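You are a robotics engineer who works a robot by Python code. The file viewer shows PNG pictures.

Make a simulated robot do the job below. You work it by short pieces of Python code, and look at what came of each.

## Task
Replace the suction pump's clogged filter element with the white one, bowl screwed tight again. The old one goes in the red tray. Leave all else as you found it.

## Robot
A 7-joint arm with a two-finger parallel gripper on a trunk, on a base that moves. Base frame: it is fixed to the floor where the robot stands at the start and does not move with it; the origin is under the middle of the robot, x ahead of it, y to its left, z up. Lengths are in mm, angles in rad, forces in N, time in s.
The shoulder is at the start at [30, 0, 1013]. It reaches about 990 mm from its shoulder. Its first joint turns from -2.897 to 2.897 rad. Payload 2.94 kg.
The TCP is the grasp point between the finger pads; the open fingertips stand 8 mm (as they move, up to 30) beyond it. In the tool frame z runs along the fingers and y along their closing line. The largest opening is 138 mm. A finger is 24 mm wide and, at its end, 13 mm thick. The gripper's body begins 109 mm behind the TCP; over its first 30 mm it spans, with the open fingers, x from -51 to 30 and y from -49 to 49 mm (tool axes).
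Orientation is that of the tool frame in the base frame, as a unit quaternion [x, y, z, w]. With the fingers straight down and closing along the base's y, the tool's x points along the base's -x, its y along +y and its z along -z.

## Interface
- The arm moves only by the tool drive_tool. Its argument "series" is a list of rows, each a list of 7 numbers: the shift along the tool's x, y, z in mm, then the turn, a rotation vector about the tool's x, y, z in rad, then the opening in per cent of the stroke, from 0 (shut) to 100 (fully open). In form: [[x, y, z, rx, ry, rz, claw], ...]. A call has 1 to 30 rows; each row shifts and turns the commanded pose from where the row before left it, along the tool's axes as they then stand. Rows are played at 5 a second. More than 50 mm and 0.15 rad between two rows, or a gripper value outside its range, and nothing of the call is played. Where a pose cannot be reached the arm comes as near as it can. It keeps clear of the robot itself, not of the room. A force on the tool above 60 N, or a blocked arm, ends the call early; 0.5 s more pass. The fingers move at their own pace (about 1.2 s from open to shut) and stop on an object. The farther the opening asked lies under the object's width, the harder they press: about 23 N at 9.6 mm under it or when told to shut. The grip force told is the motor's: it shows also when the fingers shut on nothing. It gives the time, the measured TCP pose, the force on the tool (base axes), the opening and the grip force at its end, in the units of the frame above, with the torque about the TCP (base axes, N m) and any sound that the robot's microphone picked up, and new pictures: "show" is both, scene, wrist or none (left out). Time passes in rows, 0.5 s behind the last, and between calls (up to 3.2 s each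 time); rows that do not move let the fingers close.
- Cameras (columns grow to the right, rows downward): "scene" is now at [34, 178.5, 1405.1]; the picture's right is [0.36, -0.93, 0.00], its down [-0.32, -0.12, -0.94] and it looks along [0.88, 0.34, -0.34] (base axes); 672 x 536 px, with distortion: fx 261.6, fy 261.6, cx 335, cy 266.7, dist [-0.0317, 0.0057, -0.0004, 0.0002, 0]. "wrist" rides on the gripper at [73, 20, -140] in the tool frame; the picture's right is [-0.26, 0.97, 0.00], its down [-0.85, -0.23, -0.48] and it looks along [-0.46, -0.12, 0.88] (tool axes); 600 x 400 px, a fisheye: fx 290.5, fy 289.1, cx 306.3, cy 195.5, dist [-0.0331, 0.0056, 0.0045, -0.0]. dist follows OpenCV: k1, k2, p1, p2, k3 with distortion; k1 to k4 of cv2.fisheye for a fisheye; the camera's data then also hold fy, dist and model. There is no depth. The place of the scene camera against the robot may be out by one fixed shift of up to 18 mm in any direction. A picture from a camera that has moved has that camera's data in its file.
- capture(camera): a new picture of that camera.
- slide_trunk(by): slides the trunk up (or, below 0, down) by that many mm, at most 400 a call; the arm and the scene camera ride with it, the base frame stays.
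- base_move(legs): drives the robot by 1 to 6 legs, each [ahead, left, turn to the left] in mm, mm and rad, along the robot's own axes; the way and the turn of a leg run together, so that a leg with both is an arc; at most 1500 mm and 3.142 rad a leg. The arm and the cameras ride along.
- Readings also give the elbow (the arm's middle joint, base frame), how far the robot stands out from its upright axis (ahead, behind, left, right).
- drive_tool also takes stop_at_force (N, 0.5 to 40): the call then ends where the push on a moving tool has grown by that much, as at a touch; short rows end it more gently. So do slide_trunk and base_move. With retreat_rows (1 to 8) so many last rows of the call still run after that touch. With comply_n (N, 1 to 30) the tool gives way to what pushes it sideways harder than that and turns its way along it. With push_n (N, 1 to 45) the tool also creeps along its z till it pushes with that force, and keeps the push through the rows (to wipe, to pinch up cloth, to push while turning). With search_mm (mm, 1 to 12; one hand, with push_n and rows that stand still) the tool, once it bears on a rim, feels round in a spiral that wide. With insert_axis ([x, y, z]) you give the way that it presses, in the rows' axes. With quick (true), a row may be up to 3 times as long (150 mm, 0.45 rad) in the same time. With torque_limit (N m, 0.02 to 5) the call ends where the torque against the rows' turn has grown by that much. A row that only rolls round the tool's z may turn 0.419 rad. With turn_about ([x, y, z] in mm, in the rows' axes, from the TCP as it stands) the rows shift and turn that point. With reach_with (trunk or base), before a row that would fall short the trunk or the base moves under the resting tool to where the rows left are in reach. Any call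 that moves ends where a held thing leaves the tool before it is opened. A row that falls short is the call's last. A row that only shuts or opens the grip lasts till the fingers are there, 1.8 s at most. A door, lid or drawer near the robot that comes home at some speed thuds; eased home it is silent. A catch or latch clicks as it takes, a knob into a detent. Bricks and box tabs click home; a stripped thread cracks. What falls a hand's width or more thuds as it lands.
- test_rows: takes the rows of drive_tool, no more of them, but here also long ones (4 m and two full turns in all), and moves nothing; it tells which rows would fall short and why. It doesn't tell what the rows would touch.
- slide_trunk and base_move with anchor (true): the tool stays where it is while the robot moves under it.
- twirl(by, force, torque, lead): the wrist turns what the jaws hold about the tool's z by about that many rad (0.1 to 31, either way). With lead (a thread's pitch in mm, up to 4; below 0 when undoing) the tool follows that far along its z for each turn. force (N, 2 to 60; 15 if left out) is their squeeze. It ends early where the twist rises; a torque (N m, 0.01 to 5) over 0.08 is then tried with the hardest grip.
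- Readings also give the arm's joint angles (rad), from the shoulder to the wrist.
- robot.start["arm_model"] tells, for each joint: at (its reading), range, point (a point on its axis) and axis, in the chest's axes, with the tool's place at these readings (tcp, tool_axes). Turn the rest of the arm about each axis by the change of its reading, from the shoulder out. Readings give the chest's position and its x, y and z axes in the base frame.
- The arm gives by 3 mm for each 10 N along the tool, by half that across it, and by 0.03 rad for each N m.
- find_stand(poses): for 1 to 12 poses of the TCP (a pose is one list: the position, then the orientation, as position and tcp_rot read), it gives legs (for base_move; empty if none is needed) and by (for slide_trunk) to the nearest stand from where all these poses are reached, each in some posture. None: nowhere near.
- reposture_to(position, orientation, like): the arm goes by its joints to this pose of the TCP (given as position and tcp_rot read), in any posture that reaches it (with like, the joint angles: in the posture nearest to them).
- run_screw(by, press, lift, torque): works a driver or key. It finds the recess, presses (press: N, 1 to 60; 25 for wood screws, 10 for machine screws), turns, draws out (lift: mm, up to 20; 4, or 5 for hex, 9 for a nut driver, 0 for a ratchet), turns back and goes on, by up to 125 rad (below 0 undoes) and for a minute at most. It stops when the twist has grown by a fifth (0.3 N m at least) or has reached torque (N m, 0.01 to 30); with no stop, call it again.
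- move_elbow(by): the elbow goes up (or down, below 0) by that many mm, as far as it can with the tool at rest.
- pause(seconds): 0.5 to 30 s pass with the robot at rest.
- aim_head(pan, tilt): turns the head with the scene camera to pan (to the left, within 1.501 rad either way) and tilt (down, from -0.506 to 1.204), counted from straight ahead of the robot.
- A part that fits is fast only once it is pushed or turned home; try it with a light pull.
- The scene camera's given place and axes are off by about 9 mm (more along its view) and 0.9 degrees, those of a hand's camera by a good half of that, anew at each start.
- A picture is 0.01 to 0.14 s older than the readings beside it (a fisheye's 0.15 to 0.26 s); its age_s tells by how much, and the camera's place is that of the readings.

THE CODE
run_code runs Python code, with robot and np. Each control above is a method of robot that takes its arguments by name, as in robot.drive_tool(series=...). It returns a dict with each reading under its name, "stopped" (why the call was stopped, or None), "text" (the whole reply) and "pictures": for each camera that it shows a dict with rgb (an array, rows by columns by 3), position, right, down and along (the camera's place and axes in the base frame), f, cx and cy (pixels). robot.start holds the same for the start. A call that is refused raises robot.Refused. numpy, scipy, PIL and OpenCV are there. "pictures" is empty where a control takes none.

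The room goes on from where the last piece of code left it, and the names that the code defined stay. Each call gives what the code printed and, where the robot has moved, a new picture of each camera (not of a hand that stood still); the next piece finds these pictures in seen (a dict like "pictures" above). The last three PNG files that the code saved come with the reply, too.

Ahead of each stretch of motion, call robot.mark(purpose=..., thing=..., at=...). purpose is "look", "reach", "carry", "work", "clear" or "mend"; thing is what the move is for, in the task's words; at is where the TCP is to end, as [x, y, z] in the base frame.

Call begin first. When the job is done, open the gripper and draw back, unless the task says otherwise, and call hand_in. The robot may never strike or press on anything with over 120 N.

Request:
begin()

```text
The code runs in /workdir/runs/start0.
clock: 0.0
position: [190.6, 387.9, 1163.4]
tcp_rot: [0.001, 1.0, 0.0, 0.0]
ft_force: [0.4, 0.0, -0.4]
wrist_torque: [0.0, 0.02, -0.02]
opening: 137.9
grasp_force: 0.0
joint angles: [-0.876, 0.12, 0.344, 1.36, -0.04, 1.669, 1.215]
elbow: [66.7, 64.3, 1366.0]
trunk travel left (down, up): [-233.0, 220.0]
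robot x, y, heading: [-3.3, -0.1, -0.002]
stands out: [283.0, 283.0, 481.0, 283.0]
chest position: [0.3, 0.6, 1013.0]
chest axes: [[1.0, 0.0, 0.0], [0.0, 1.0, 0.0], [0.0, 0.0, 1.0]]
head pan, tilt: [0.365, 0.351]
at 0 s; pictures: scene, wrist
```

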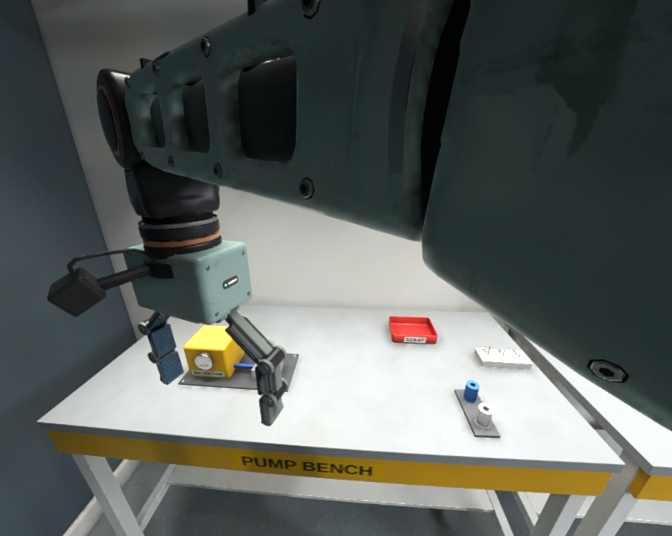

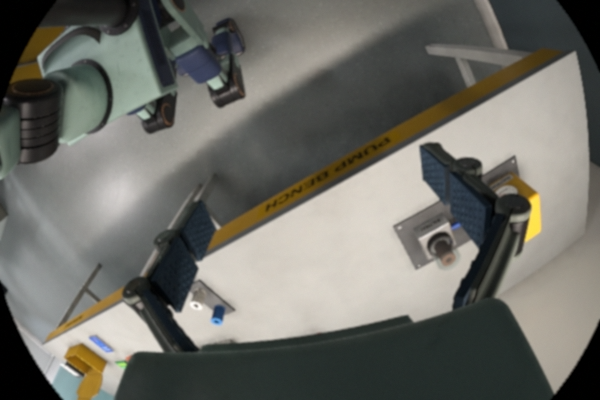

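```python
import cv2, json
from PIL import Image
from scipy.spatial.transform import Rotation as Rot
s=robot.start
print({k:v for k,v in s.items() if k not in('pictures','text')})
for k,p in s['pictures'].items():
    print(k,{a:b for a,b in p.items() if a!='rgb'})
def crop(p,x0,y0,x1,y1,sc,name):
    im=Image.fromarray(p['rgb'][y0:y1,x0:x1]); im=im.resize((int(im.width*sc),int(im.height*sc)),Image.LANCZOS); im.save(name)
crop(s['pictures']['scene'],150,290,350,430,5,'a.png')
crop(s['pictures']['scene'],370,300,570,450,5,'b.png')
crop(s['pictures']['wrist'],370,130,570,290,5,'c.png')
```

```text
{'stopped': None, 'clock': 0.0, 'position': [190.6, 387.9, 1163.4], 'tcp_rot': [0.001, 1.0, 0.0, 0.0], 'ft_force': [0.4, 0.0, -0.4], 'wrist_torque': [0.0, 0.02, -0.02], 'opening': 137.9, 'grasp_force': 0.0, 'joint angles': [-0.876, 0.12, 0.344, 1.36, -0.04, 1.669, 1.215], 'elbow': [66.7, 64.3, 1366.0], 'trunk travel left (down, up)': [-233.0, 220.0], 'robot x, y, heading': [-3.3, -0.1, -0.002], 'stands out': [283.0, 283.0, 481.0, 283.0], 'chest position': [0.3, 0.6, 1013.0], 'chest axes': [[1.0, 0.0, 0.0], [0.0, 1.0, 0.0], [0.0, 0.0, 1.0]], 'head pan, tilt': [0.365, 0.351], 'arm_model': {'at': [-0.8765, 0.12008, 0.344, 1.35979, -0.04102, 1.66784, 1.21527], 'range': [[-2.86234, 2.86234], [-1.46608, 2.05949], [-2.56563, 2.56563], [0.03491, 2.56563], [-2.86234, 2.86234], [-2.00713, 2.00713], [-3.00197, 3.00197]], 'point': [[30.0, 0.0, -140.0], [30.0, 0.0, 0.0], [38.3, 9.9, 107.2], [69.2, 65.1, 353.6], [108.2, 165.9, 398.5], [190.8, 387.9, 421.7], [190.9, 387.9, 351.7]], 'axis': [[0.0, 0.0, -1.0], [-0.7685, 0.6398, 0.0], [0.0766, 0.092, 0.9928], [-0.9378, 0.3449, 0.0404], [0.3473, 0.9327, 0.0977], [-0.9371, 0.349, -0.0004], [0.0007, 0.0006, -1.0]], 'slides': [False, False, False, False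, False, False, False], 'tcp': [191.0, 388.1, 149.7], 'tool_axes': [[-1.0, 0.0009, -0.0007], [0.0009, 1.0, 0.0006], [0.0007, 0.0006, -1.0]]}}
scene {'position': array([  34. ,  178.5, 1405.1]), 'right': array([ 0.3569, -0.9341,  0.    ]), 'down': array([-0.3203, -0.1224, -0.9394]), 'along': array([ 0.8775,  0.3353, -0.3429]), 'f': 261.6, 'cx': 335.0, 'cy': 266.7, 'fy': 261.6, 'dist': array([-0.0317,  0.0057, -0.0004,  0.0002,  0.    ]), 'model': 'radial', 'age_s': 0.124}
wrist {'position': array([ 118.6,  407.1, 1303.7]), 'right': array([0.2625, 0.9649, 0.0013]), 'down': array([ 0.8489, -0.2316,  0.4751]), 'along': array([ 0.4587, -0.1237, -0.8799]), 'f': 290.5, 'cx': 306.3, 'cy': 195.5, 'fy': 289.1, 'dist': array([-0.0331,  0.0056,  0.0045, -0.    ]), 'model': 'fisheye', 'age_s': 0.214}
at 0 s; pictures: a.png, b.png, c.png
```

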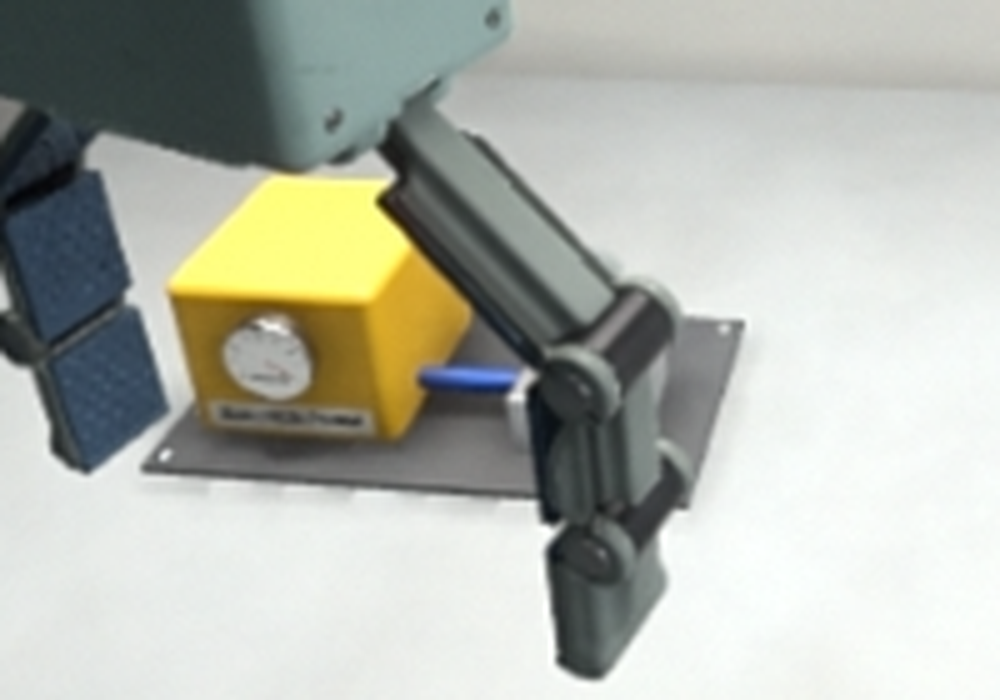

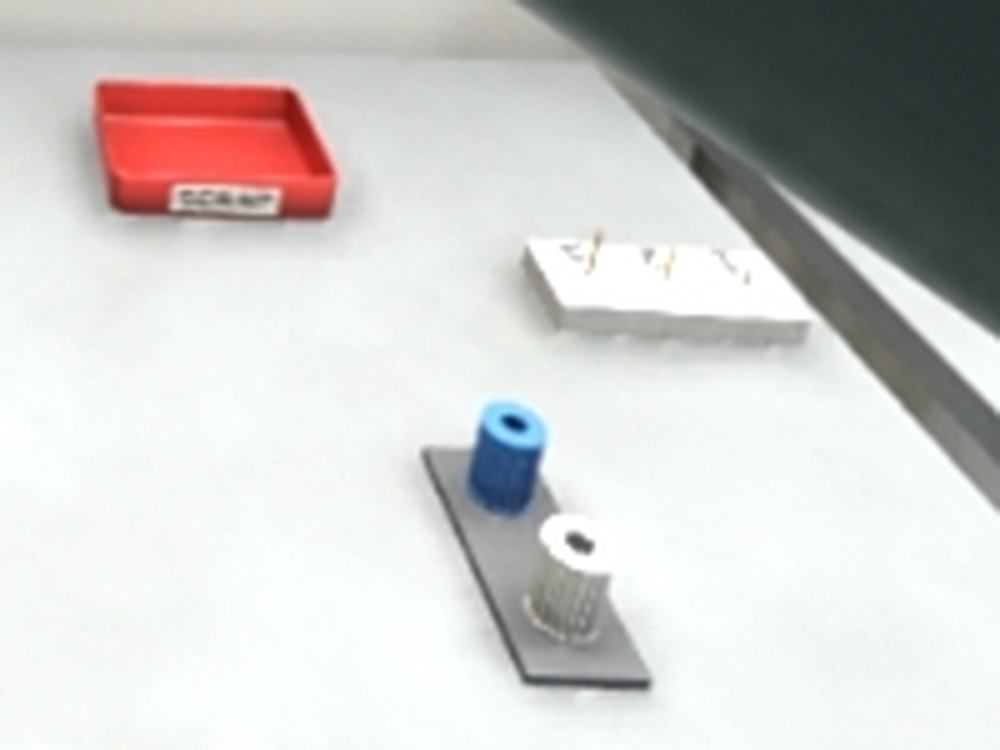

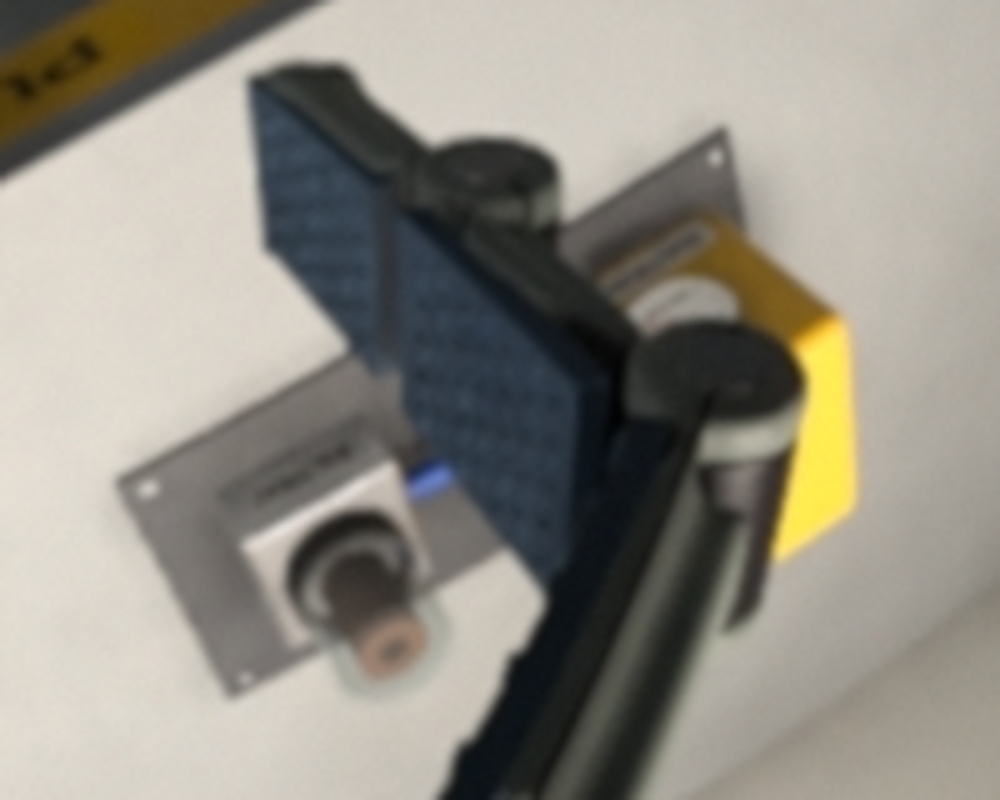

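```python
def Kof(p): return np.array([[p['f'],0,p['cx']],[0,p.get('fy',p['f']),p['cy']],[0,0,1.]])
def Rof(p): return np.array([p['right'],p['down'],p['along']]).T
def ray(p,u,v):
    pt=np.array([[[u,v]]],float)
    if p.get('model')=='fisheye':
        x=(u-p['cx'])/p['f']; y=(v-p['cy'])/p['fy']; td=np.hypot(x,y); k=p['dist']; t=td
        for _ in range(20): t=td/(1+k[0]*t**2+k[1]*t**4+k[2]*t**6+k[3]*t**8)
        d=np.array([x/td*np.sin(t),y/td*np.sin(t),np.cos(t)])
    else:
        n=cv2.undistortPoints(pt,Kof(p),np.array(p['dist'],float))[0,0]; d=np.array([n[0],n[1],1])
    d=Rof(p)@d; return np.array(p['position'],float),d/np.linalg.norm(d)
def proj(p,P):
    P=np.atleast_2d(np.array(P,float)); c=(P-p['position'])@Rof(p)
    if p.get('model')=='fisheye':
        r=np.hypot(c[:,0],c[:,1]); t=np.arctan2(r,c[:,2]); k=p['dist']; td=t*(1+k[0]*t**2+k[1]*t**4+k[2]*t**6+k[3]*t**8)
        return np.c_[p['cx']+p['f']*td*c[:,0]/r,p['cy']+p['fy']*td*c[:,1]/r]
    return cv2.projectPoints(c,np.zeros(3),np.zeros(3),Kof(p),np.array(p['dist'],float))[0][:,0]
def tri(*obs):
    A=np.zeros((3,3));b=np.zeros(3);rs=[ray(*o) for o in obs]
    for o,d in rs:
        M=np.eye(3)-np.outer(d,d);A+=M;b+=M@o
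    X=np.linalg.solve(A,b)
    return X.round(1),[round(float(np.linalg.norm(np.cross(X-o,d))),1) for o,d in rs]
def onz(p,u,v,z):
    o,d=ray(p,u,v); return (o+d*(z-o[2])/d[2]).round(1)
S0=s['pictures']['scene'];W0=s['pictures']['wrist']
a=lambda x,y:(S0,150+x/5-.5,290+y/5-.5)
b=lambda x,y:(S0,370+x/5-.5,300+y/5-.5)
c=lambda x,y:(W0,370+x/5-.5,130+y/5-.5)
print('plate screw FL',tri(a(166,456),c(714,158)))
print('plate screw BR',tri(a(724,329),c(244,679)))
print('plate corner FL',tri(a(142,469),c(724,127)))
print('plate corner FR',tri(a(690,508),c(115,482)))
print('table corner',tri((S0,37,422),(W0,576,52)))
print('white top',tri(b(579,542),(W0,197,305)))
print('blue top',tri(b(514,424),(W0,217,320)))
crop(W0,160,260,260,340,8,'c.png')
```

```text
plate screw FL (array([366.4, 725.7, 906.6]), [10.6, 10.6])
plate screw BR (array([609.6, 539.8, 852.4]), [12.9, 12.9])
plate corner FL (array([353.3, 726.9, 909.6]), [11.0, 11.0])
plate corner FR (array([476.7, 487.3, 853.8]), [11.5, 11.5])
table corner (array([160.4, 866.5, 943.3]), [3.3, 3.3])
white top (array([570. ,  12.5, 884.9]), [10.1, 10.1])
blue top (array([638.2,  33.8, 883.5]), [12.0, 12.0])
at 0 s; pictures: c.png
```

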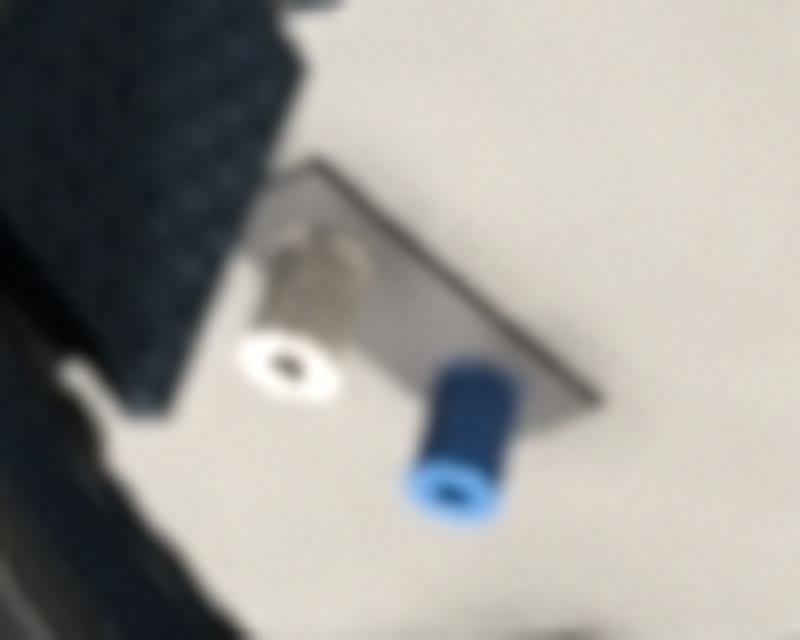

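```python
for z in (800,830,860):
    print('z',z)
    print(' table FL',onz(S0,37,422,z),onz(W0,576,52,z),'FR',onz(S0,625,464,z),'BR',onz(S0,490,312,z),'front mid',onz(S0,300,444,z),onz(W0,300,209,z))
    print(' plate FL',onz(*a(142,469),z),onz(*c(724,127),z),'FR',onz(*a(690,508),z),onz(*c(115,482),z),'BR',onz(*a(745,321),z),onz(*c(230,700),z))
    print(' tray',onz(*b(112,212),z),onz(*b(330,218),z),onz(*b(97,83),z+30),onz(*b(293,88),z+30))
    print(' white base',onz(*b(562,612),z+4),onz(W0,160+320/8-.5,260+262/8-.5,z+4))
    print(' bowl top',onz(*c(392,650),z+100))
print(robot.find_stand(poses=[[520,560,950,0,1,0,0],[520,560,1100,0,1,0,0],[600,0,870,0,1,0,0],[950,200,880,0,1,0,0]]))
```

```text
z 800
 table FL [ 201.6 1074.   800. ] [ 174.6 1055.   800. ] FR [ 614.3 -291.1  800. ] BR [1268.1 -114.7  800. ] front mid [406.2 409.7 800. ] [407.9 315.8 800. ]
 plate FL [438.5 847.7 800. ] [403.8 817.4 800. ] FR [536.1 519.9 800. ] [503.4 497.3 800. ] BR [697.8 570.4 800. ] [658.3 545.3 800. ]
 tray [884.3 273.  800. ] [934.1 117.8 800. ] [1017.5  310.1  830. ] [1067.4  153.8  830. ]
 white base [619.5  -1.9 804. ] [590. -18. 804.]
 bowl top [549.5 590.4 900. ]
z 830
 table FL [ 193.2 1029.6  830. ] [ 171.3 1016.4  830. ] FR [ 585.6 -267.8  830. ] BR [1206.9 -100.1  830. ] front mid [387.8 398.2 830. ] [390.7 321.2 830. ]
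 plate FL [418.4 814.5 830. ] [386.8 793.  830. ] FR [511.2 503.  830. ] [480.4 491.9 830. ] BR [664.9 551.  830. ] [626.2 537.  830. ]
 tray [842.1 268.4 830. ] [889.5 120.8 830. ] [966.2 303.3 860. ] [1013.4  155.1  860. ]
 white base [590.3   7.1 834. ] [561.7   7.5 834. ]
 bowl top [517.4 576.8 930. ]
z 860
 table FL [184.9 985.2 860. ] [167.9 977.8 860. ] FR [ 556.8 -244.5  860. ] BR [1145.7  -85.6  860. ] front mid [369.3 386.8 860. ] [373.5 326.7 860. ]
 plate FL [398.4 781.3 860. ] [369.8 768.5 860. ] FR [486.3 486.  860. ] [457.5 486.6 860. ] BR [632.  531.5 860. ] [594.  528.8 860. ]
 tray [800.  263.7 860. ] [844.9 123.8 860. ] [914.9 296.4 890. ] [959.5 156.4 890. ]
 white base [561.1  16.1 864. ] [533.4  33.1 864. ]
 bowl top [485.4 563.2 960. ]
{'stopped': None, 'text': 'legs: [[300.0, 150.0, 0.0], [0.0, 0.0, 0.262]]\nby: 100.0', 'legs': [[300.0, 150.0, 0.0], [0.0, 0.0, 0.262]], 'by': 100.0, 'pictures': {}}
at 0 s; pictures: scene, wrist
```

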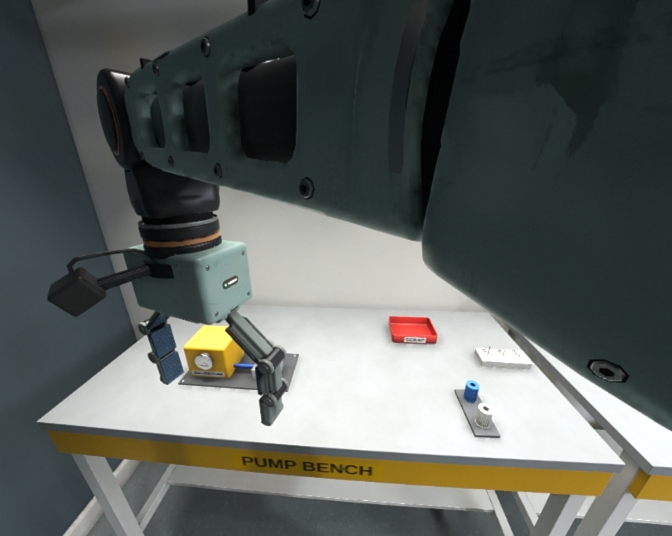

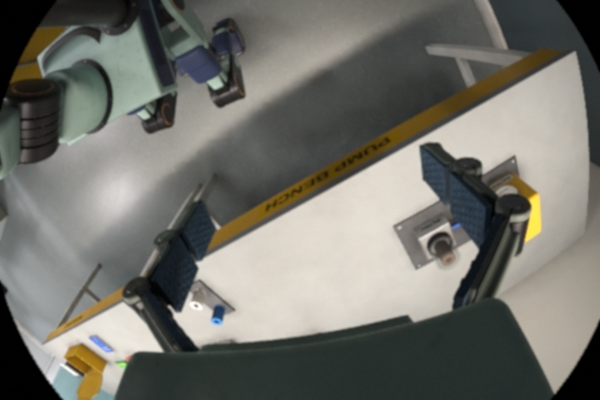

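```python
def brief(r):
    print({k:r[k] for k in r if k not in('pictures','text','chest axes','stands out','arm_model')})
robot.mark(purpose='reach',thing="filter bowl of the suction pump",at=[510,570,950])
r=robot.base_move(legs=[[142,81,0.294]]); brief(r); S1=r['pictures']['scene']
robot.mark(purpose='look',thing="suction pump, filter elements and red tray",at=r['position'])
r=robot.aim_head(pan=0.0,tilt=0.8); brief(r); S2=r['pictures']['scene']
W1=robot.capture(camera='wrist')['pictures']['wrist']
last=r
```

```text
{'stopped': None, 'clock': 2.5, 'position': [200.4, 526.6, 1162.7], 'tcp_rot': [-0.144, 0.99, 0.0, 0.0], 'ft_force': [0.3, -0.4, 0.1], 'wrist_torque': [-0.02, 0.01, 0.03], 'opening': 137.9, 'grasp_force': 0.0, 'joint angles': [-0.661, 0.134, 0.595, 1.361, -0.077, 1.669, 1.246], 'elbow': [184.2, 181.7, 1361.9], 'trunk travel left (down, up)': [-234.0, 220.0], 'robot x, y, heading': [127.4, 99.5, 0.292], 'chest position': [128.8, 101.1, 1013.6], 'head pan, tilt': [0.365, 0.351]}
{'stopped': None, 'clock': 3.8, 'position': [200.7, 527.0, 1162.8], 'tcp_rot': [-0.144, 0.99, 0.0, 0.0], 'ft_force': [-0.1, -0.2, 0.2], 'wrist_torque': [-0.01, 0.0, -0.01], 'opening': 137.9, 'grasp_force': 0.0, 'joint angles': [-0.661, 0.134, 0.595, 1.361, -0.075, 1.669, 1.246], 'elbow': [184.2, 181.7, 1361.9], 'trunk travel left (down, up)': [-234.0, 220.0], 'robot x, y, heading': [127.9, 99.9, 0.292], 'chest position': [129.3, 101.4, 1013.6], 'head pan, tilt': [0.0, 0.798]}
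at 4 s; pictures: scene, wrist
```

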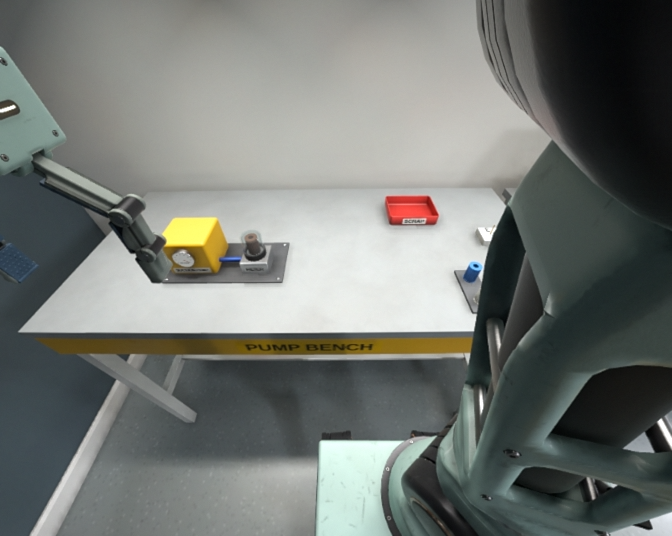

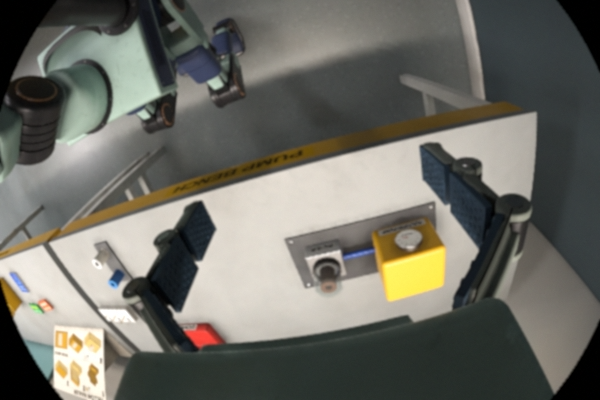

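```python
from PIL import ImageDraw
def avg(cam,n=6):
    ps=[robot.capture(camera=cam)['pictures'][cam] for _ in range(n)]
    p=dict(ps[-1]); p['rgb']=np.mean([q['rgb'] for q in ps],0).round().astype(np.uint8); return p
def gcrop(p,x0,y0,x1,y1,sc,name,step=10,pts=None,lines=None):
    im=Image.fromarray(p['rgb'][y0:y1,x0:x1]); im=im.resize((int(im.width*sc),int(im.height*sc)),Image.BICUBIC); d=ImageDraw.Draw(im)
    for x in range((x0+step-1)//step*step,x1,step):
        X=(x-x0+.5)*sc; d.line([X,0,X,8],fill='red'); d.text((X+2,8),str(x),fill='red')
    for y in range((y0+step-1)//step*step,y1,step):
        Y=(y-y0+.5)*sc; d.line([0,Y,8,Y],fill='red'); d.text((10,Y-4),str(y),fill='red')
    if pts is not None:
        for u,v in pts:
            X=(u-x0+.5)*sc;Y=(v-y0+.5)*sc; d.ellipse([X-1.5,Y-1.5,X+1.5,Y+1.5],fill='lime')
    im.save(name)
S2=avg('scene');W1=avg('wrist')
print(robot.capture(camera='scene').keys())
gcrop(S2,150,205,300,295,7,'a.png')
gcrop(W1,275,190,455,310,6,'b.png')
gcrop(S1,200,330,560,500,3,'c.png',step=20)
```

```text
dict_keys(['stopped', 'text', 'taken', 'pictures'])
at 4 s; pictures: a.png, b.png, c.png
```

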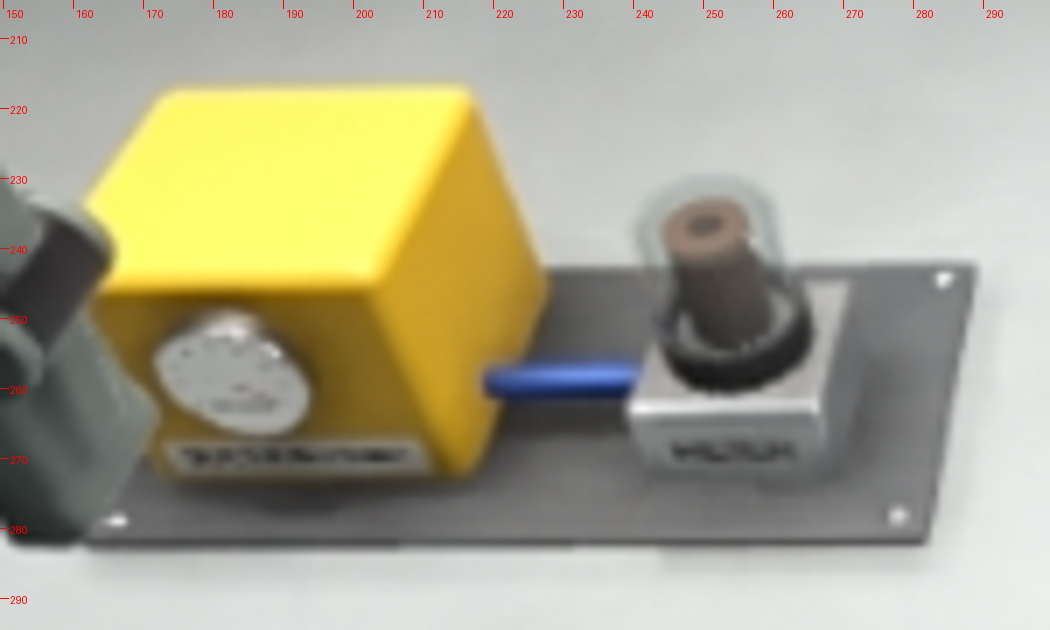

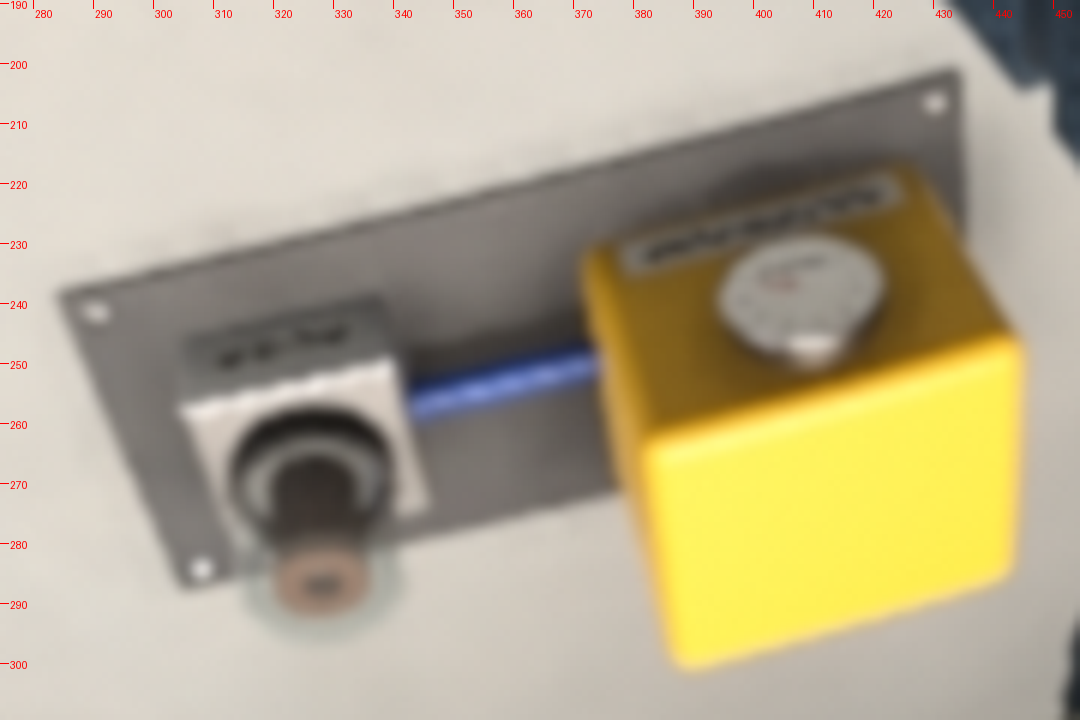

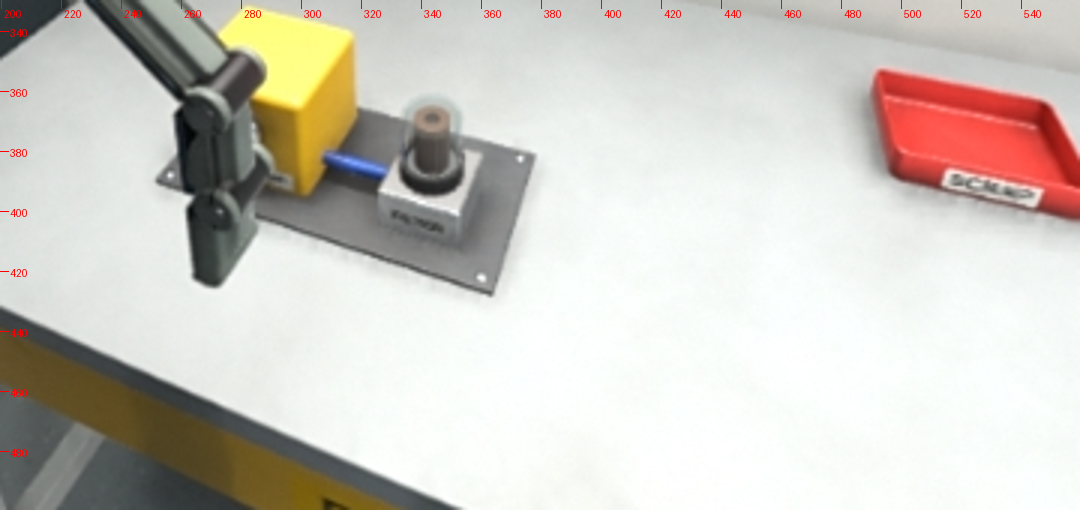

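```python
from scipy.optimize import least_squares
from scipy import ndimage as ndi
def blob(p,u,v,sign=1,sig=1.3,rad=2):
    g=p['rgb'].astype(float).mean(2); L=-sign*ndi.gaussian_laplace(g,sig)
    ui,vi=int(round(u)),int(round(v)); w=L[vi-rad:vi+rad+1,ui-rad:ui+rad+1]; j,i=np.unravel_index(w.argmax(),w.shape); j+=vi-rad;i+=ui-rad
    dx=.5*(L[j,i-1]-L[j,i+1])/(L[j,i-1]-2*L[j,i]+L[j,i+1]); dy=.5*(L[j-1,i]-L[j+1,i])/(L[j-1,i]-2*L[j,i]+L[j+1,i])
    return round(i+dx,2),round(j+dy,2)
V={'S0':S0,'S1':S1,'S2':S2,'W0':W0,'W1':W1}
OBS=[]
def add(name,view,u,v,sign=0,sd=0.4,sig=1.3,rad=2):
    if sign: 
        u2,v2=blob(V[view],u,v,sign,sig,rad); print(name,view,(u,v),'->',(float(u2),float(v2))); u,v=u2,v2
    OBS.append((name,view,u,v,sd))
for n,l in {'FL':[('S0',182.7,380.7),('W0',512.3,161.1),('S1',256.3,387.8),('S2',166,278.8),('W1',430.2,206.7)],
 'FR':[('W0',399.3,227.1),('S1',360,422),('S2',277.8,278.2),('W1',290.5,241.5)],
 'BR':[('S0',294.3,355.3),('W0',418.3,265.3),('S1',373,382.3),('S2',284.3,244.3),('W1',308.2,284.3)]}.items():
    for x in l: add(n,*x,sign=1)
for n,l in {'old':[('W0',448.3,259.7),('S1',343.5,368.7),('S2',250.3,236.8),('W1',328.3,286.8)],
 'white':[('S0',485.3,407.9),('W0',195.6,305.4),('W1',97,263)],'blue':[('S0',472.3,384.3),('W0',216,321.1),('W1',113,283)]}.items():
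    for x in l: add(n,*x,sign=-1)
add('TFL','S0',37,422,sd=1.2);add('TFL','W0',576,52,sd=1.2);add('TFL','S2',18,331,sd=1.2);add('TFL','W1',536,112,sd=1.2)
def corr(p,q):
    p2=dict(p);R=Rof(p); R2=R@Rot.from_rotvec(q[3:]).as_matrix(); p2['position']=np.array(p['position'])+R@q[:3]
    p2['right'],p2['down'],p2['along']=R2.T; return p2
CAL={'S':np.zeros(6),'W':np.zeros(6)};PT={}
def C(p): return corr(p,CAL['W' if p['model']=='fisheye' else 'S'])
def bundle(extra=None,verbose=True):
    names=sorted({o[0] for o in OBS})
    x0=np.r_[CAL['S'],CAL['W'],np.concatenate([PT[n] if n in PT else tri(*[(V[o[1]],o[2],o[3]) for o in OBS if o[0]==n])[0] for n in names])]
    def f(x):
        P={n:x[12+3*i:15+3*i] for i,n in enumerate(names)}
        cv={k:corr(p,x[:6] if k[0]=='S' else x[6:12]) for k,p in V.items()}
        res=[(proj(cv[v],P[n])[0]-[u,w])/sd for n,v,u,w,sd in OBS]
        res+=[x[:3]/[5,5,8],x[3:6]/0.01,x[6:9]/[3,3,4],x[9:12]/0.006]
        res.append(np.array([P['FL'][2]-P['FR'][2],P['FR'][2]-P['BR'][2]])/0.3)
        res.append(np.array([P['white'][2]-P['blue'][2]])/0.5)
        if extra: res.append(extra(P,x))
        return np.concatenate(res)
    o=least_squares(f,x0,x_scale='jac'); x=o.x; sd=np.sqrt(np.diag(np.linalg.inv(o.jac.T@o.jac)))
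    CAL['S']=x[:6];CAL['W']=x[6:12]
    np.set_printoptions(suppress=True,precision=3,linewidth=160)
    print('cost',o.cost,'S',x[:6],'W',x[6:12],sd[6:12])
    for i,n in enumerate(names): PT[n]=x[12+3*i:15+3*i]; print(n,PT[n].round(1),sd[12+3*i:15+3*i].round(1))
    for k,ob in enumerate(OBS):
        e=o.fun[2*k:2*k+2]
        if np.abs(e).max()>2: print(' big',ob,e*ob[4])
bundle()
print(np.linalg.norm(PT['FL']-PT['FR']),np.linalg.norm(PT['BR']-PT['FR']))
```

```text
FL S0 (182.7, 380.7) -> (182.85, 380.6)
FL W0 (512.3, 161.1) -> (512.45, 161.18)
FL S1 (256.3, 387.8) -> (256.77, 388.06)
FL S2 (166, 278.8) -> (166.19, 278.93)
FL W1 (430.2, 206.7) -> (430.31, 206.75)
FR W0 (399.3, 227.1) -> (399.27, 227.28)
FR S1 (360, 422) -> (360.07, 422.23)
FR S2 (277.8, 278.2) -> (277.92, 278.28)
FR W1 (290.5, 241.5) -> (290.8, 241.58)
BR S0 (294.3, 355.3) -> (294.23, 349.67)
BR W0 (418.3, 265.3) -> (418.52, 264.89)
BR S1 (373, 382.3) -> (372.91, 382.67)
BR S2 (284.3, 244.3) -> (284.24, 244.63)
BR W1 (308.2, 284.3) -> (308.19, 284.11)
old W0 (448.3, 259.7) -> (448.29, 260.05)
old S1 (343.5, 368.7) -> (343.72, 368.61)
old S2 (250.3, 236.8) -> (249.96, 236.5)
old W1 (328.3, 286.8) -> (328.62, 287.3)
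white S0 (485.3, 407.9) -> (485.18, 407.94)
white W0 (195.6, 305.4) -> (195.84, 305.54)
white W1 (97, 263) -> (96.4, 263.8)
blue S0 (472.3, 384.3) -> (472.27, 384.01)
blue W0 (216, 321.1) -> (216.03, 321.65)
blue W1 (113, 283) -> (111.9, 284.4)
cost 84.04761987788301 S [-2.48  -6.755  4.723 -0.038 -0.004  0.005] W [-4.132 -1.288 -7.172 -0.006 -0.001  0.009] [2.32  2.55  2.582 0.004 0.004 0.004]
BR [594.8 534.8 856.9] [6.4 3.5 4.1]
FL [390.  768.6 856.7] [4.7 3.8 4.1]
FR [472.6 497.8 856.8] [5.2 3.  4.1]
TFL [ 172.1 1002.4  843.6] [ 4.  13.8 10.3]
blue [600.9  43.7 906.8] [7.7 5.1 5.1]
old [506.4 568.6 949. ] [5.5 3.3 3.9]
white [535.6  23.3 906.8] [7.  5.  5.1]
 big ('BR', 'S0', np.float64(294.23), np.float64(349.67), 0.4) [0.217 3.895]
 big ('BR', 'S1', np.float64(372.91), np.float64(382.67), 0.4) [-0.287 -1.044]
 big ('BR', 'S2', np.float64(284.24), np.float64(244.63), 0.4) [ 0.35  -1.413]
283.0612516401171 127.70966240194657
at 4 s; pictures: none, as the robot has not moved
```

```python
OBS[:]=[o for o in OBS if not(o[0]=='BR' and o[1]=='S0')]
add('BR','S0',294.3,355.3)
bundle()
print(np.linalg.norm(PT['FL']-PT['FR']),np.linalg.norm(PT['BR']-PT['FR']))
def circ(c,r,z,n=36):
    t=np.linspace(0,2*np.pi,n,endpoint=False); return np.c_[c[0]+r*np.cos(t),c[1]+r*np.sin(t),np.full(n,z)]
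o=PT['old'];zt=o[2]
M=np.vstack([circ(o,14,zt),circ(o,22,zt+6),circ(o,25,zt-50),circ(o,25,zt-60)])
gcrop(S2,230,220,280,280,14,'a.png',pts=proj(C(S2),M))
gcrop(W1,295,235,355,305,12,'b.png',pts=proj(C(W1),M))
print('pump top FR',tri((C(S2),202.5,245.3),(C(W1),382.5,263)),'BR',tri((C(S2),216.5,217.3),(C(W1),388,300.5)))
print('head FL',tri((C(S2),239,262),(C(W1),340,249)),'FR',tri((C(S2),266.5,262.5),(C(W1),304.5,257.5)),'BR',tri((C(S2),271,244.8),(C(S1),360,380.3),(C(W0),427,259)))
```

```text
cost 15.075917766674976 S [-0.009  1.535  3.978 -0.021 -0.007  0.007] W [-0.592  2.583 -5.028 -0.004  0.002  0.008] [2.329 2.564 2.615 0.004 0.004 0.004]
BR [602.9 540.  850.5] [6.5 3.6 4.2]
FL [397.7 777.9 850.5] [4.7 3.8 4.2]
FR [480.9 502.8 850.5] [5.3 3.1 4.2]
TFL [ 175.  1002.5  846.3] [ 4.  13.2  9.8]
blue [610.6  44.5 901.8] [7.8 5.1 5.1]
old [514.2 574.1 944.7] [5.6 3.3 3.9]
white [544.4  23.9 901.8] [7.  5.  5.1]
287.3891646123925 127.54825449823448
pump top FR (array([451.2, 662.9, 948.6]), [0.1, 0.1]) BR (array([553.6, 694.2, 948.8]), [0.3, 0.3])
head FL (array([469.7, 596.5, 889.9]), [2.8, 2.8]) FR (array([488.8, 530.4, 890.2]), [1.2, 1.2]) BR (array([550.7, 548.1, 892.8]), [0.6, 2.2, 1.6])
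at 4 s; pictures: a.png, b.png
```

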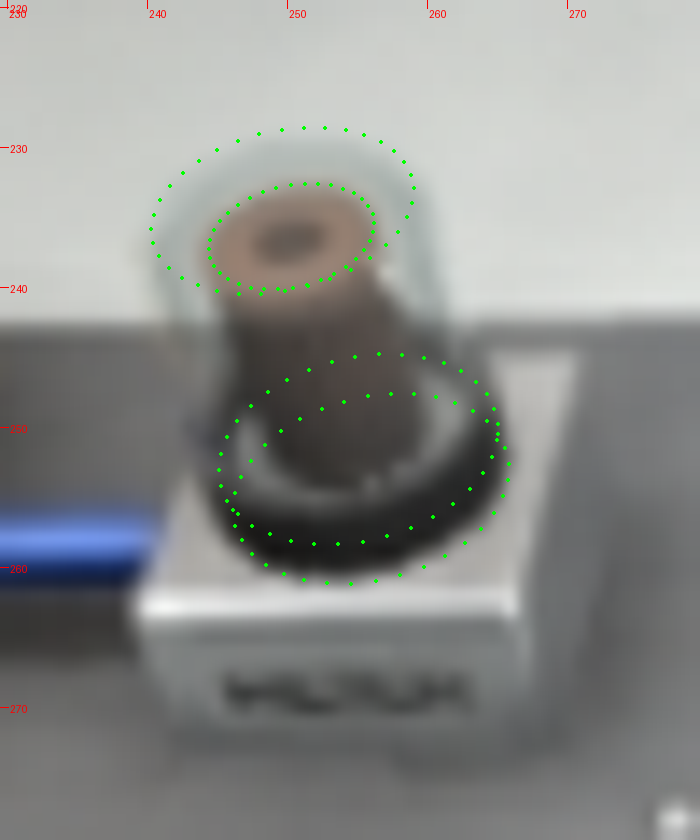

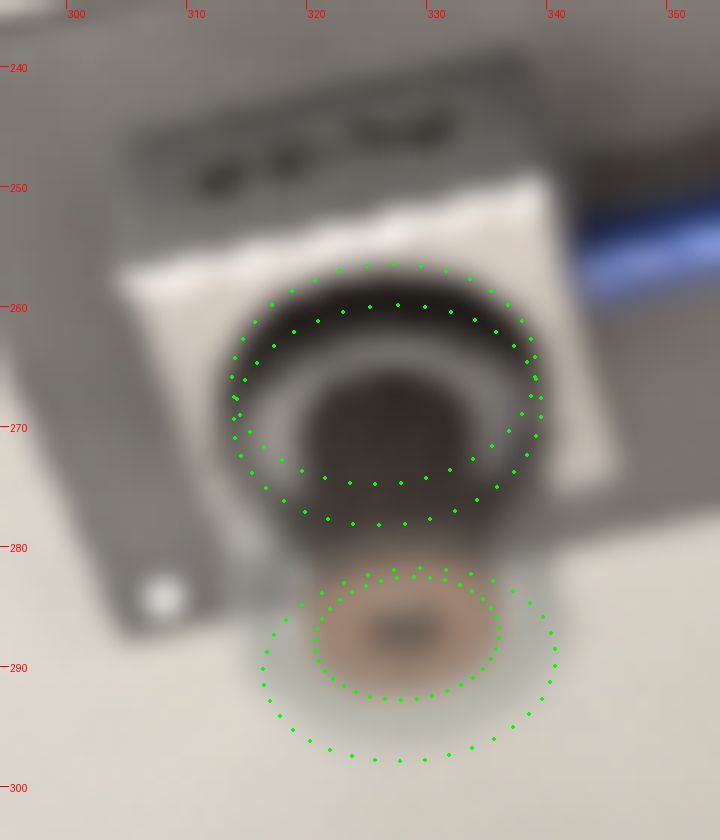

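```python
from scipy.spatial.transform import Slerp
from scipy.interpolate import PchipInterpolator
def pose(r=None):
    r=r or last; return np.array(r['position'],float),Rot.from_quat(r['tcp_rot'])
def down(yaw,tilt=0.):
    # tilt>0: fingers lean toward the heading 'yaw'
    return Rot.from_euler('z',yaw)*Rot.from_euler('y',-tilt)*Rot.from_quat([0,1,0,0])
def pct(mm): return float(np.clip(mm/138*100,0,100))
CLAW=100.
def path(P,blend=40):
    # polyline with rounded corners
    P=[np.array(p,float) for p in P]; out=[P[0]]
    for i in range(1,len(P)-1):
        a_,b_,c_=P[i-1],P[i],P[i+1]; la=np.linalg.norm(b_-a_); lc=np.linalg.norm(c_-b_)
        bl=blend[i-1] if hasattr(blend,'__len__') else blend
        da=min(bl,la*(1 if i==1 else .5)*.999); dc=min(bl,lc*(1 if i==len(P)-2 else .5)*.999)
        A=b_+(a_-b_)/la*da; B=b_+(c_-b_)/lc*dc
        for t in np.linspace(0,1,15): out.append((1-t)**2*A+2*t*(1-t)*b_+t*t*B)
    out.append(P[-1]); out=np.array(out); L=np.r_[0,np.cumsum(np.linalg.norm(np.diff(out,axis=0),axis=1))]
    return out,L
def plan(wps,R1=None,claw=None,step=44,blend=40,start=None,rwin=(0,1),cwin=(0,1),nmin=2):
    p0,R0=start or pose(); R1=R0 if R1 is None else R1; c1=CLAW if claw is None else claw
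    pts,L=path([p0]+list(wps),blend); sl=Slerp([0,1],Rot.concatenate([R0,R1]))
    win=lambda s_,w:float(np.clip((s_-w[0])/(w[1]-w[0]),0,1))
    for n in range(nmin,31):
        k=np.arange(n)+.5; ramp=min(2.5,n/2); w=np.minimum(1,np.minimum(k,n-k)/ramp); S=np.cumsum(w)/w.sum()
        rows=[];p,R=p0,R0
        for s_ in S:
            q=np.array([np.interp(s_*L[-1],L,pts[:,j]) for j in range(3)]); Rn=sl(win(s_,rwin))
            rows.append([*R.inv().apply(q-p),*(R.inv()*Rn).as_rotvec(),CLAW+(c1-CLAW)*win(s_,cwin)]); p,R=q,Rn
        A=np.array(rows)
        if np.linalg.norm(A[:,:3],axis=1).max()<=step and np.linalg.norm(A[:,3:6],axis=1).max()<=.14: return A.tolist()
    raise Exception('too long')
def drive(rows,quiet=False,**kw):
    global last,CLAW
    last=robot.drive_tool(series=[[float(x) for x in r_] for r_ in rows],**kw); CLAW=rows[-1][6]
    if not quiet: brief(last)
    return last
def go(wps,R1=None,claw=None,kw={},**k): return drive(plan(wps,R1,claw,**k),**kw)
rows=plan([[500,572,1060],[514,574,1010]],down(0.29),pct(76))
print(len(rows),robot.test_rows(series=rows)['text'])
robot.mark(purpose='reach',thing="filter bowl",at=[514,574,940])
drive(rows)
W2=avg('wrist');S3=avg('scene');R2=last
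gcrop(W2,150,80,470,340,3.4,'a.png',step=20)
gcrop(S3,190,150,310,290,7,'b.png')
```

```text
11 every row is in reach
{'stopped': None, 'clock': 6.5, 'position': [513.9, 575.3, 1009.2], 'tcp_rot': [-0.146, 0.989, -0.001, 0.001], 'ft_force': [-0.1, -0.4, -0.6], 'wrist_torque': [-0.03, -0.02, -0.01], 'opening': 77.6, 'grasp_force': 0.0, 'joint angles': [-0.417, 0.639, 0.386, 1.073, -0.227, 1.47, 0.754], 'elbow': [331.6, 276.3, 1283.7], "joints allow a turn about the tool's z of": [2.443, -4.014], 'trunk travel left (down, up)': [-234.0, 220.0], 'robot x, y, heading': [127.9, 99.9, 0.292], 'chest position': [129.2, 101.4, 1013.6], 'head pan, tilt': [0.0, 0.798]}
at 6 s; pictures: scene, wrist, a.png, b.png
```

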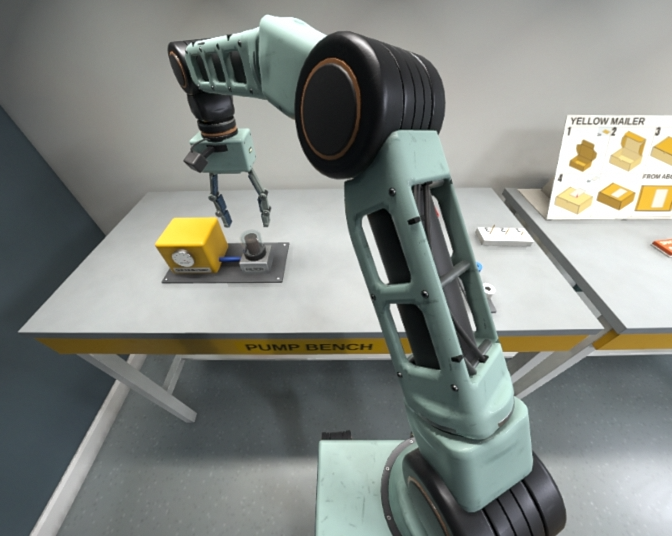

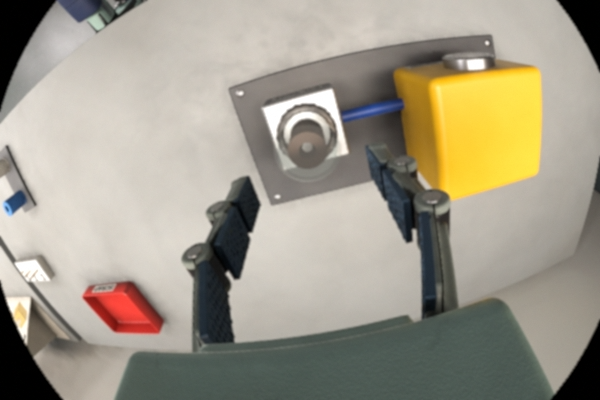

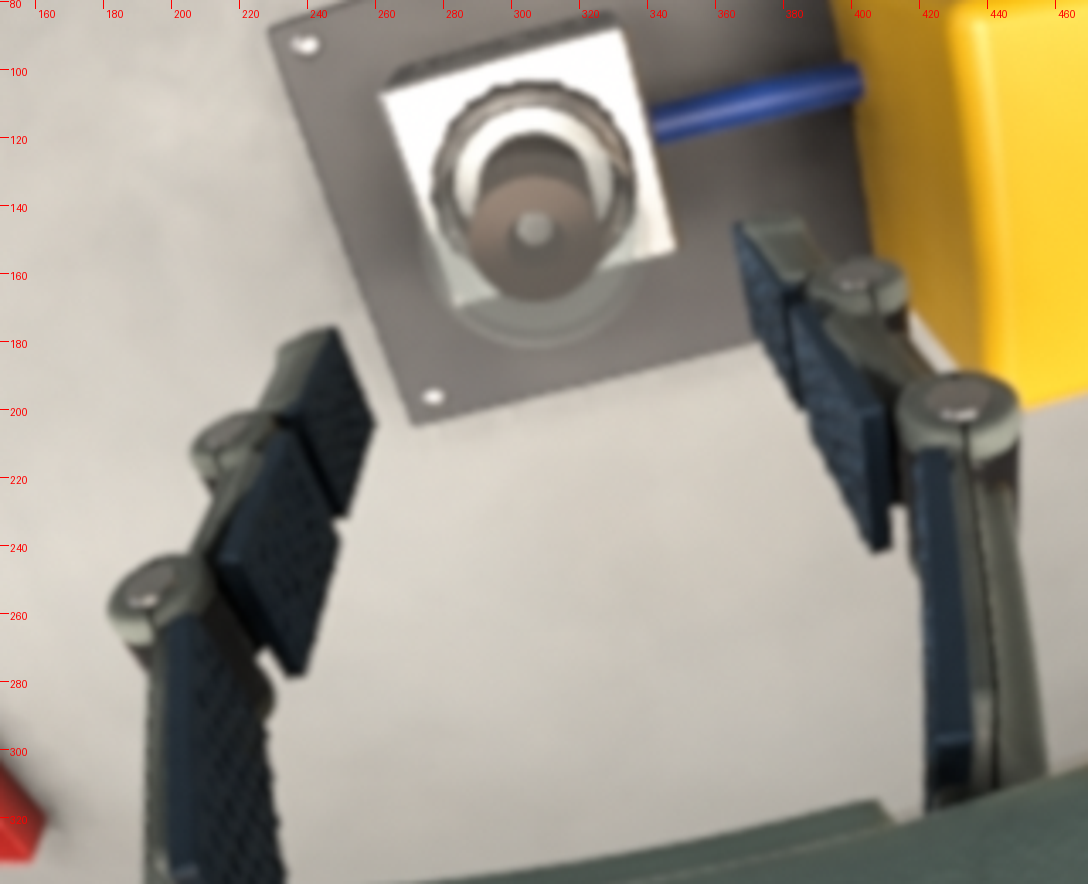

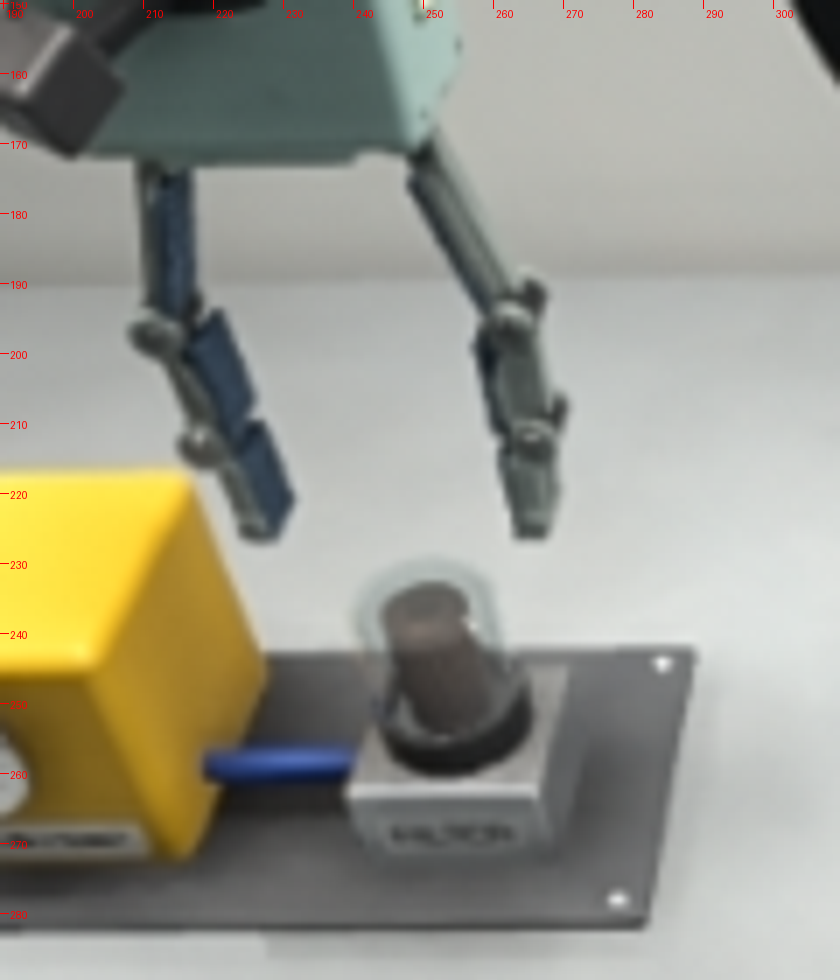

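```python
def gam(p,g=0.6):
    q=dict(p); q['rgb']=(255*(p['rgb']/255.)**g).astype(np.uint8); return q
def toolpts(r,P):
    p,R=pose(r); return p+R.apply(np.array(P,float))
def multi(items,name):
    ims=[]
    for it in items:
        gcrop(*it[:6],'tmp.jpg',**(it[6] if len(it)>6 else {})); ims.append(Image.open('tmp.jpg').copy())
    W_=sum(i.width for i in ims);H_=max(i.height for i in ims); o_=Image.new('RGB',(W_,H_)); x=0
    for i in ims: o_.paste(i,(x,0)); x+=i.width
    o_.save(name)
R1_={'position': [200.7, 527.0, 1162.8], 'tcp_rot': [-0.144, 0.99, 0.0, 0.0]}
F=lambda w,z:[[sx*12,sy*w/2,z] for sx in(1,-1) for sy in(1,-1)]
q1=proj(W1,toolpts(R1_,F(137.9,8))); q2=proj(W2,toolpts(R2,F(77.6,25)))
print(q1,q2)
multi([(gam(W1),170,190,230,270,10,dict(pts=q1)),(gam(W1),405,130,465,210,10,dict(pts=q1))],'a.png')
multi([(gam(W2),215,165,275,245,10,dict(pts=q2)),(gam(W2),350,130,410,210,10,dict(pts=q2))],'b.png')
gcrop(W2,250,75,360,195,9,'c.png',pts=proj(C(W2),M))
for P_,r_ in((W1,R1_),(W2,R2),(W0,s)):
    p,R=pose(r_); print(R.inv().apply(P_['position']-p),(R.inv().as_matrix()@Rof(P_)).T)
```

```text
[[418.756 142.69 ]
 [192.327 198.988]
 [422.552 179.919]
 [207.941 230.026]] [[362.004 142.835]
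 [241.035 173.785]
 [368.993 177.546]
 [253.789 205.311]]
[  72.866   20.195 -139.3  ] [[-0.262  0.965 -0.001]
 [-0.849 -0.231 -0.476]
 [-0.459 -0.124  0.88 ]]
[  71.729   20.463 -140.068] [[-0.264  0.964  0.   ]
 [-0.849 -0.232 -0.474]
 [-0.457 -0.126  0.88 ]]
[  72.038   19.056 -140.3  ] [[-0.261  0.965 -0.001]
 [-0.849 -0.23  -0.475]
 [-0.459 -0.123  0.88 ]]
at 6 s; pictures: a.png, b.png, c.png
```

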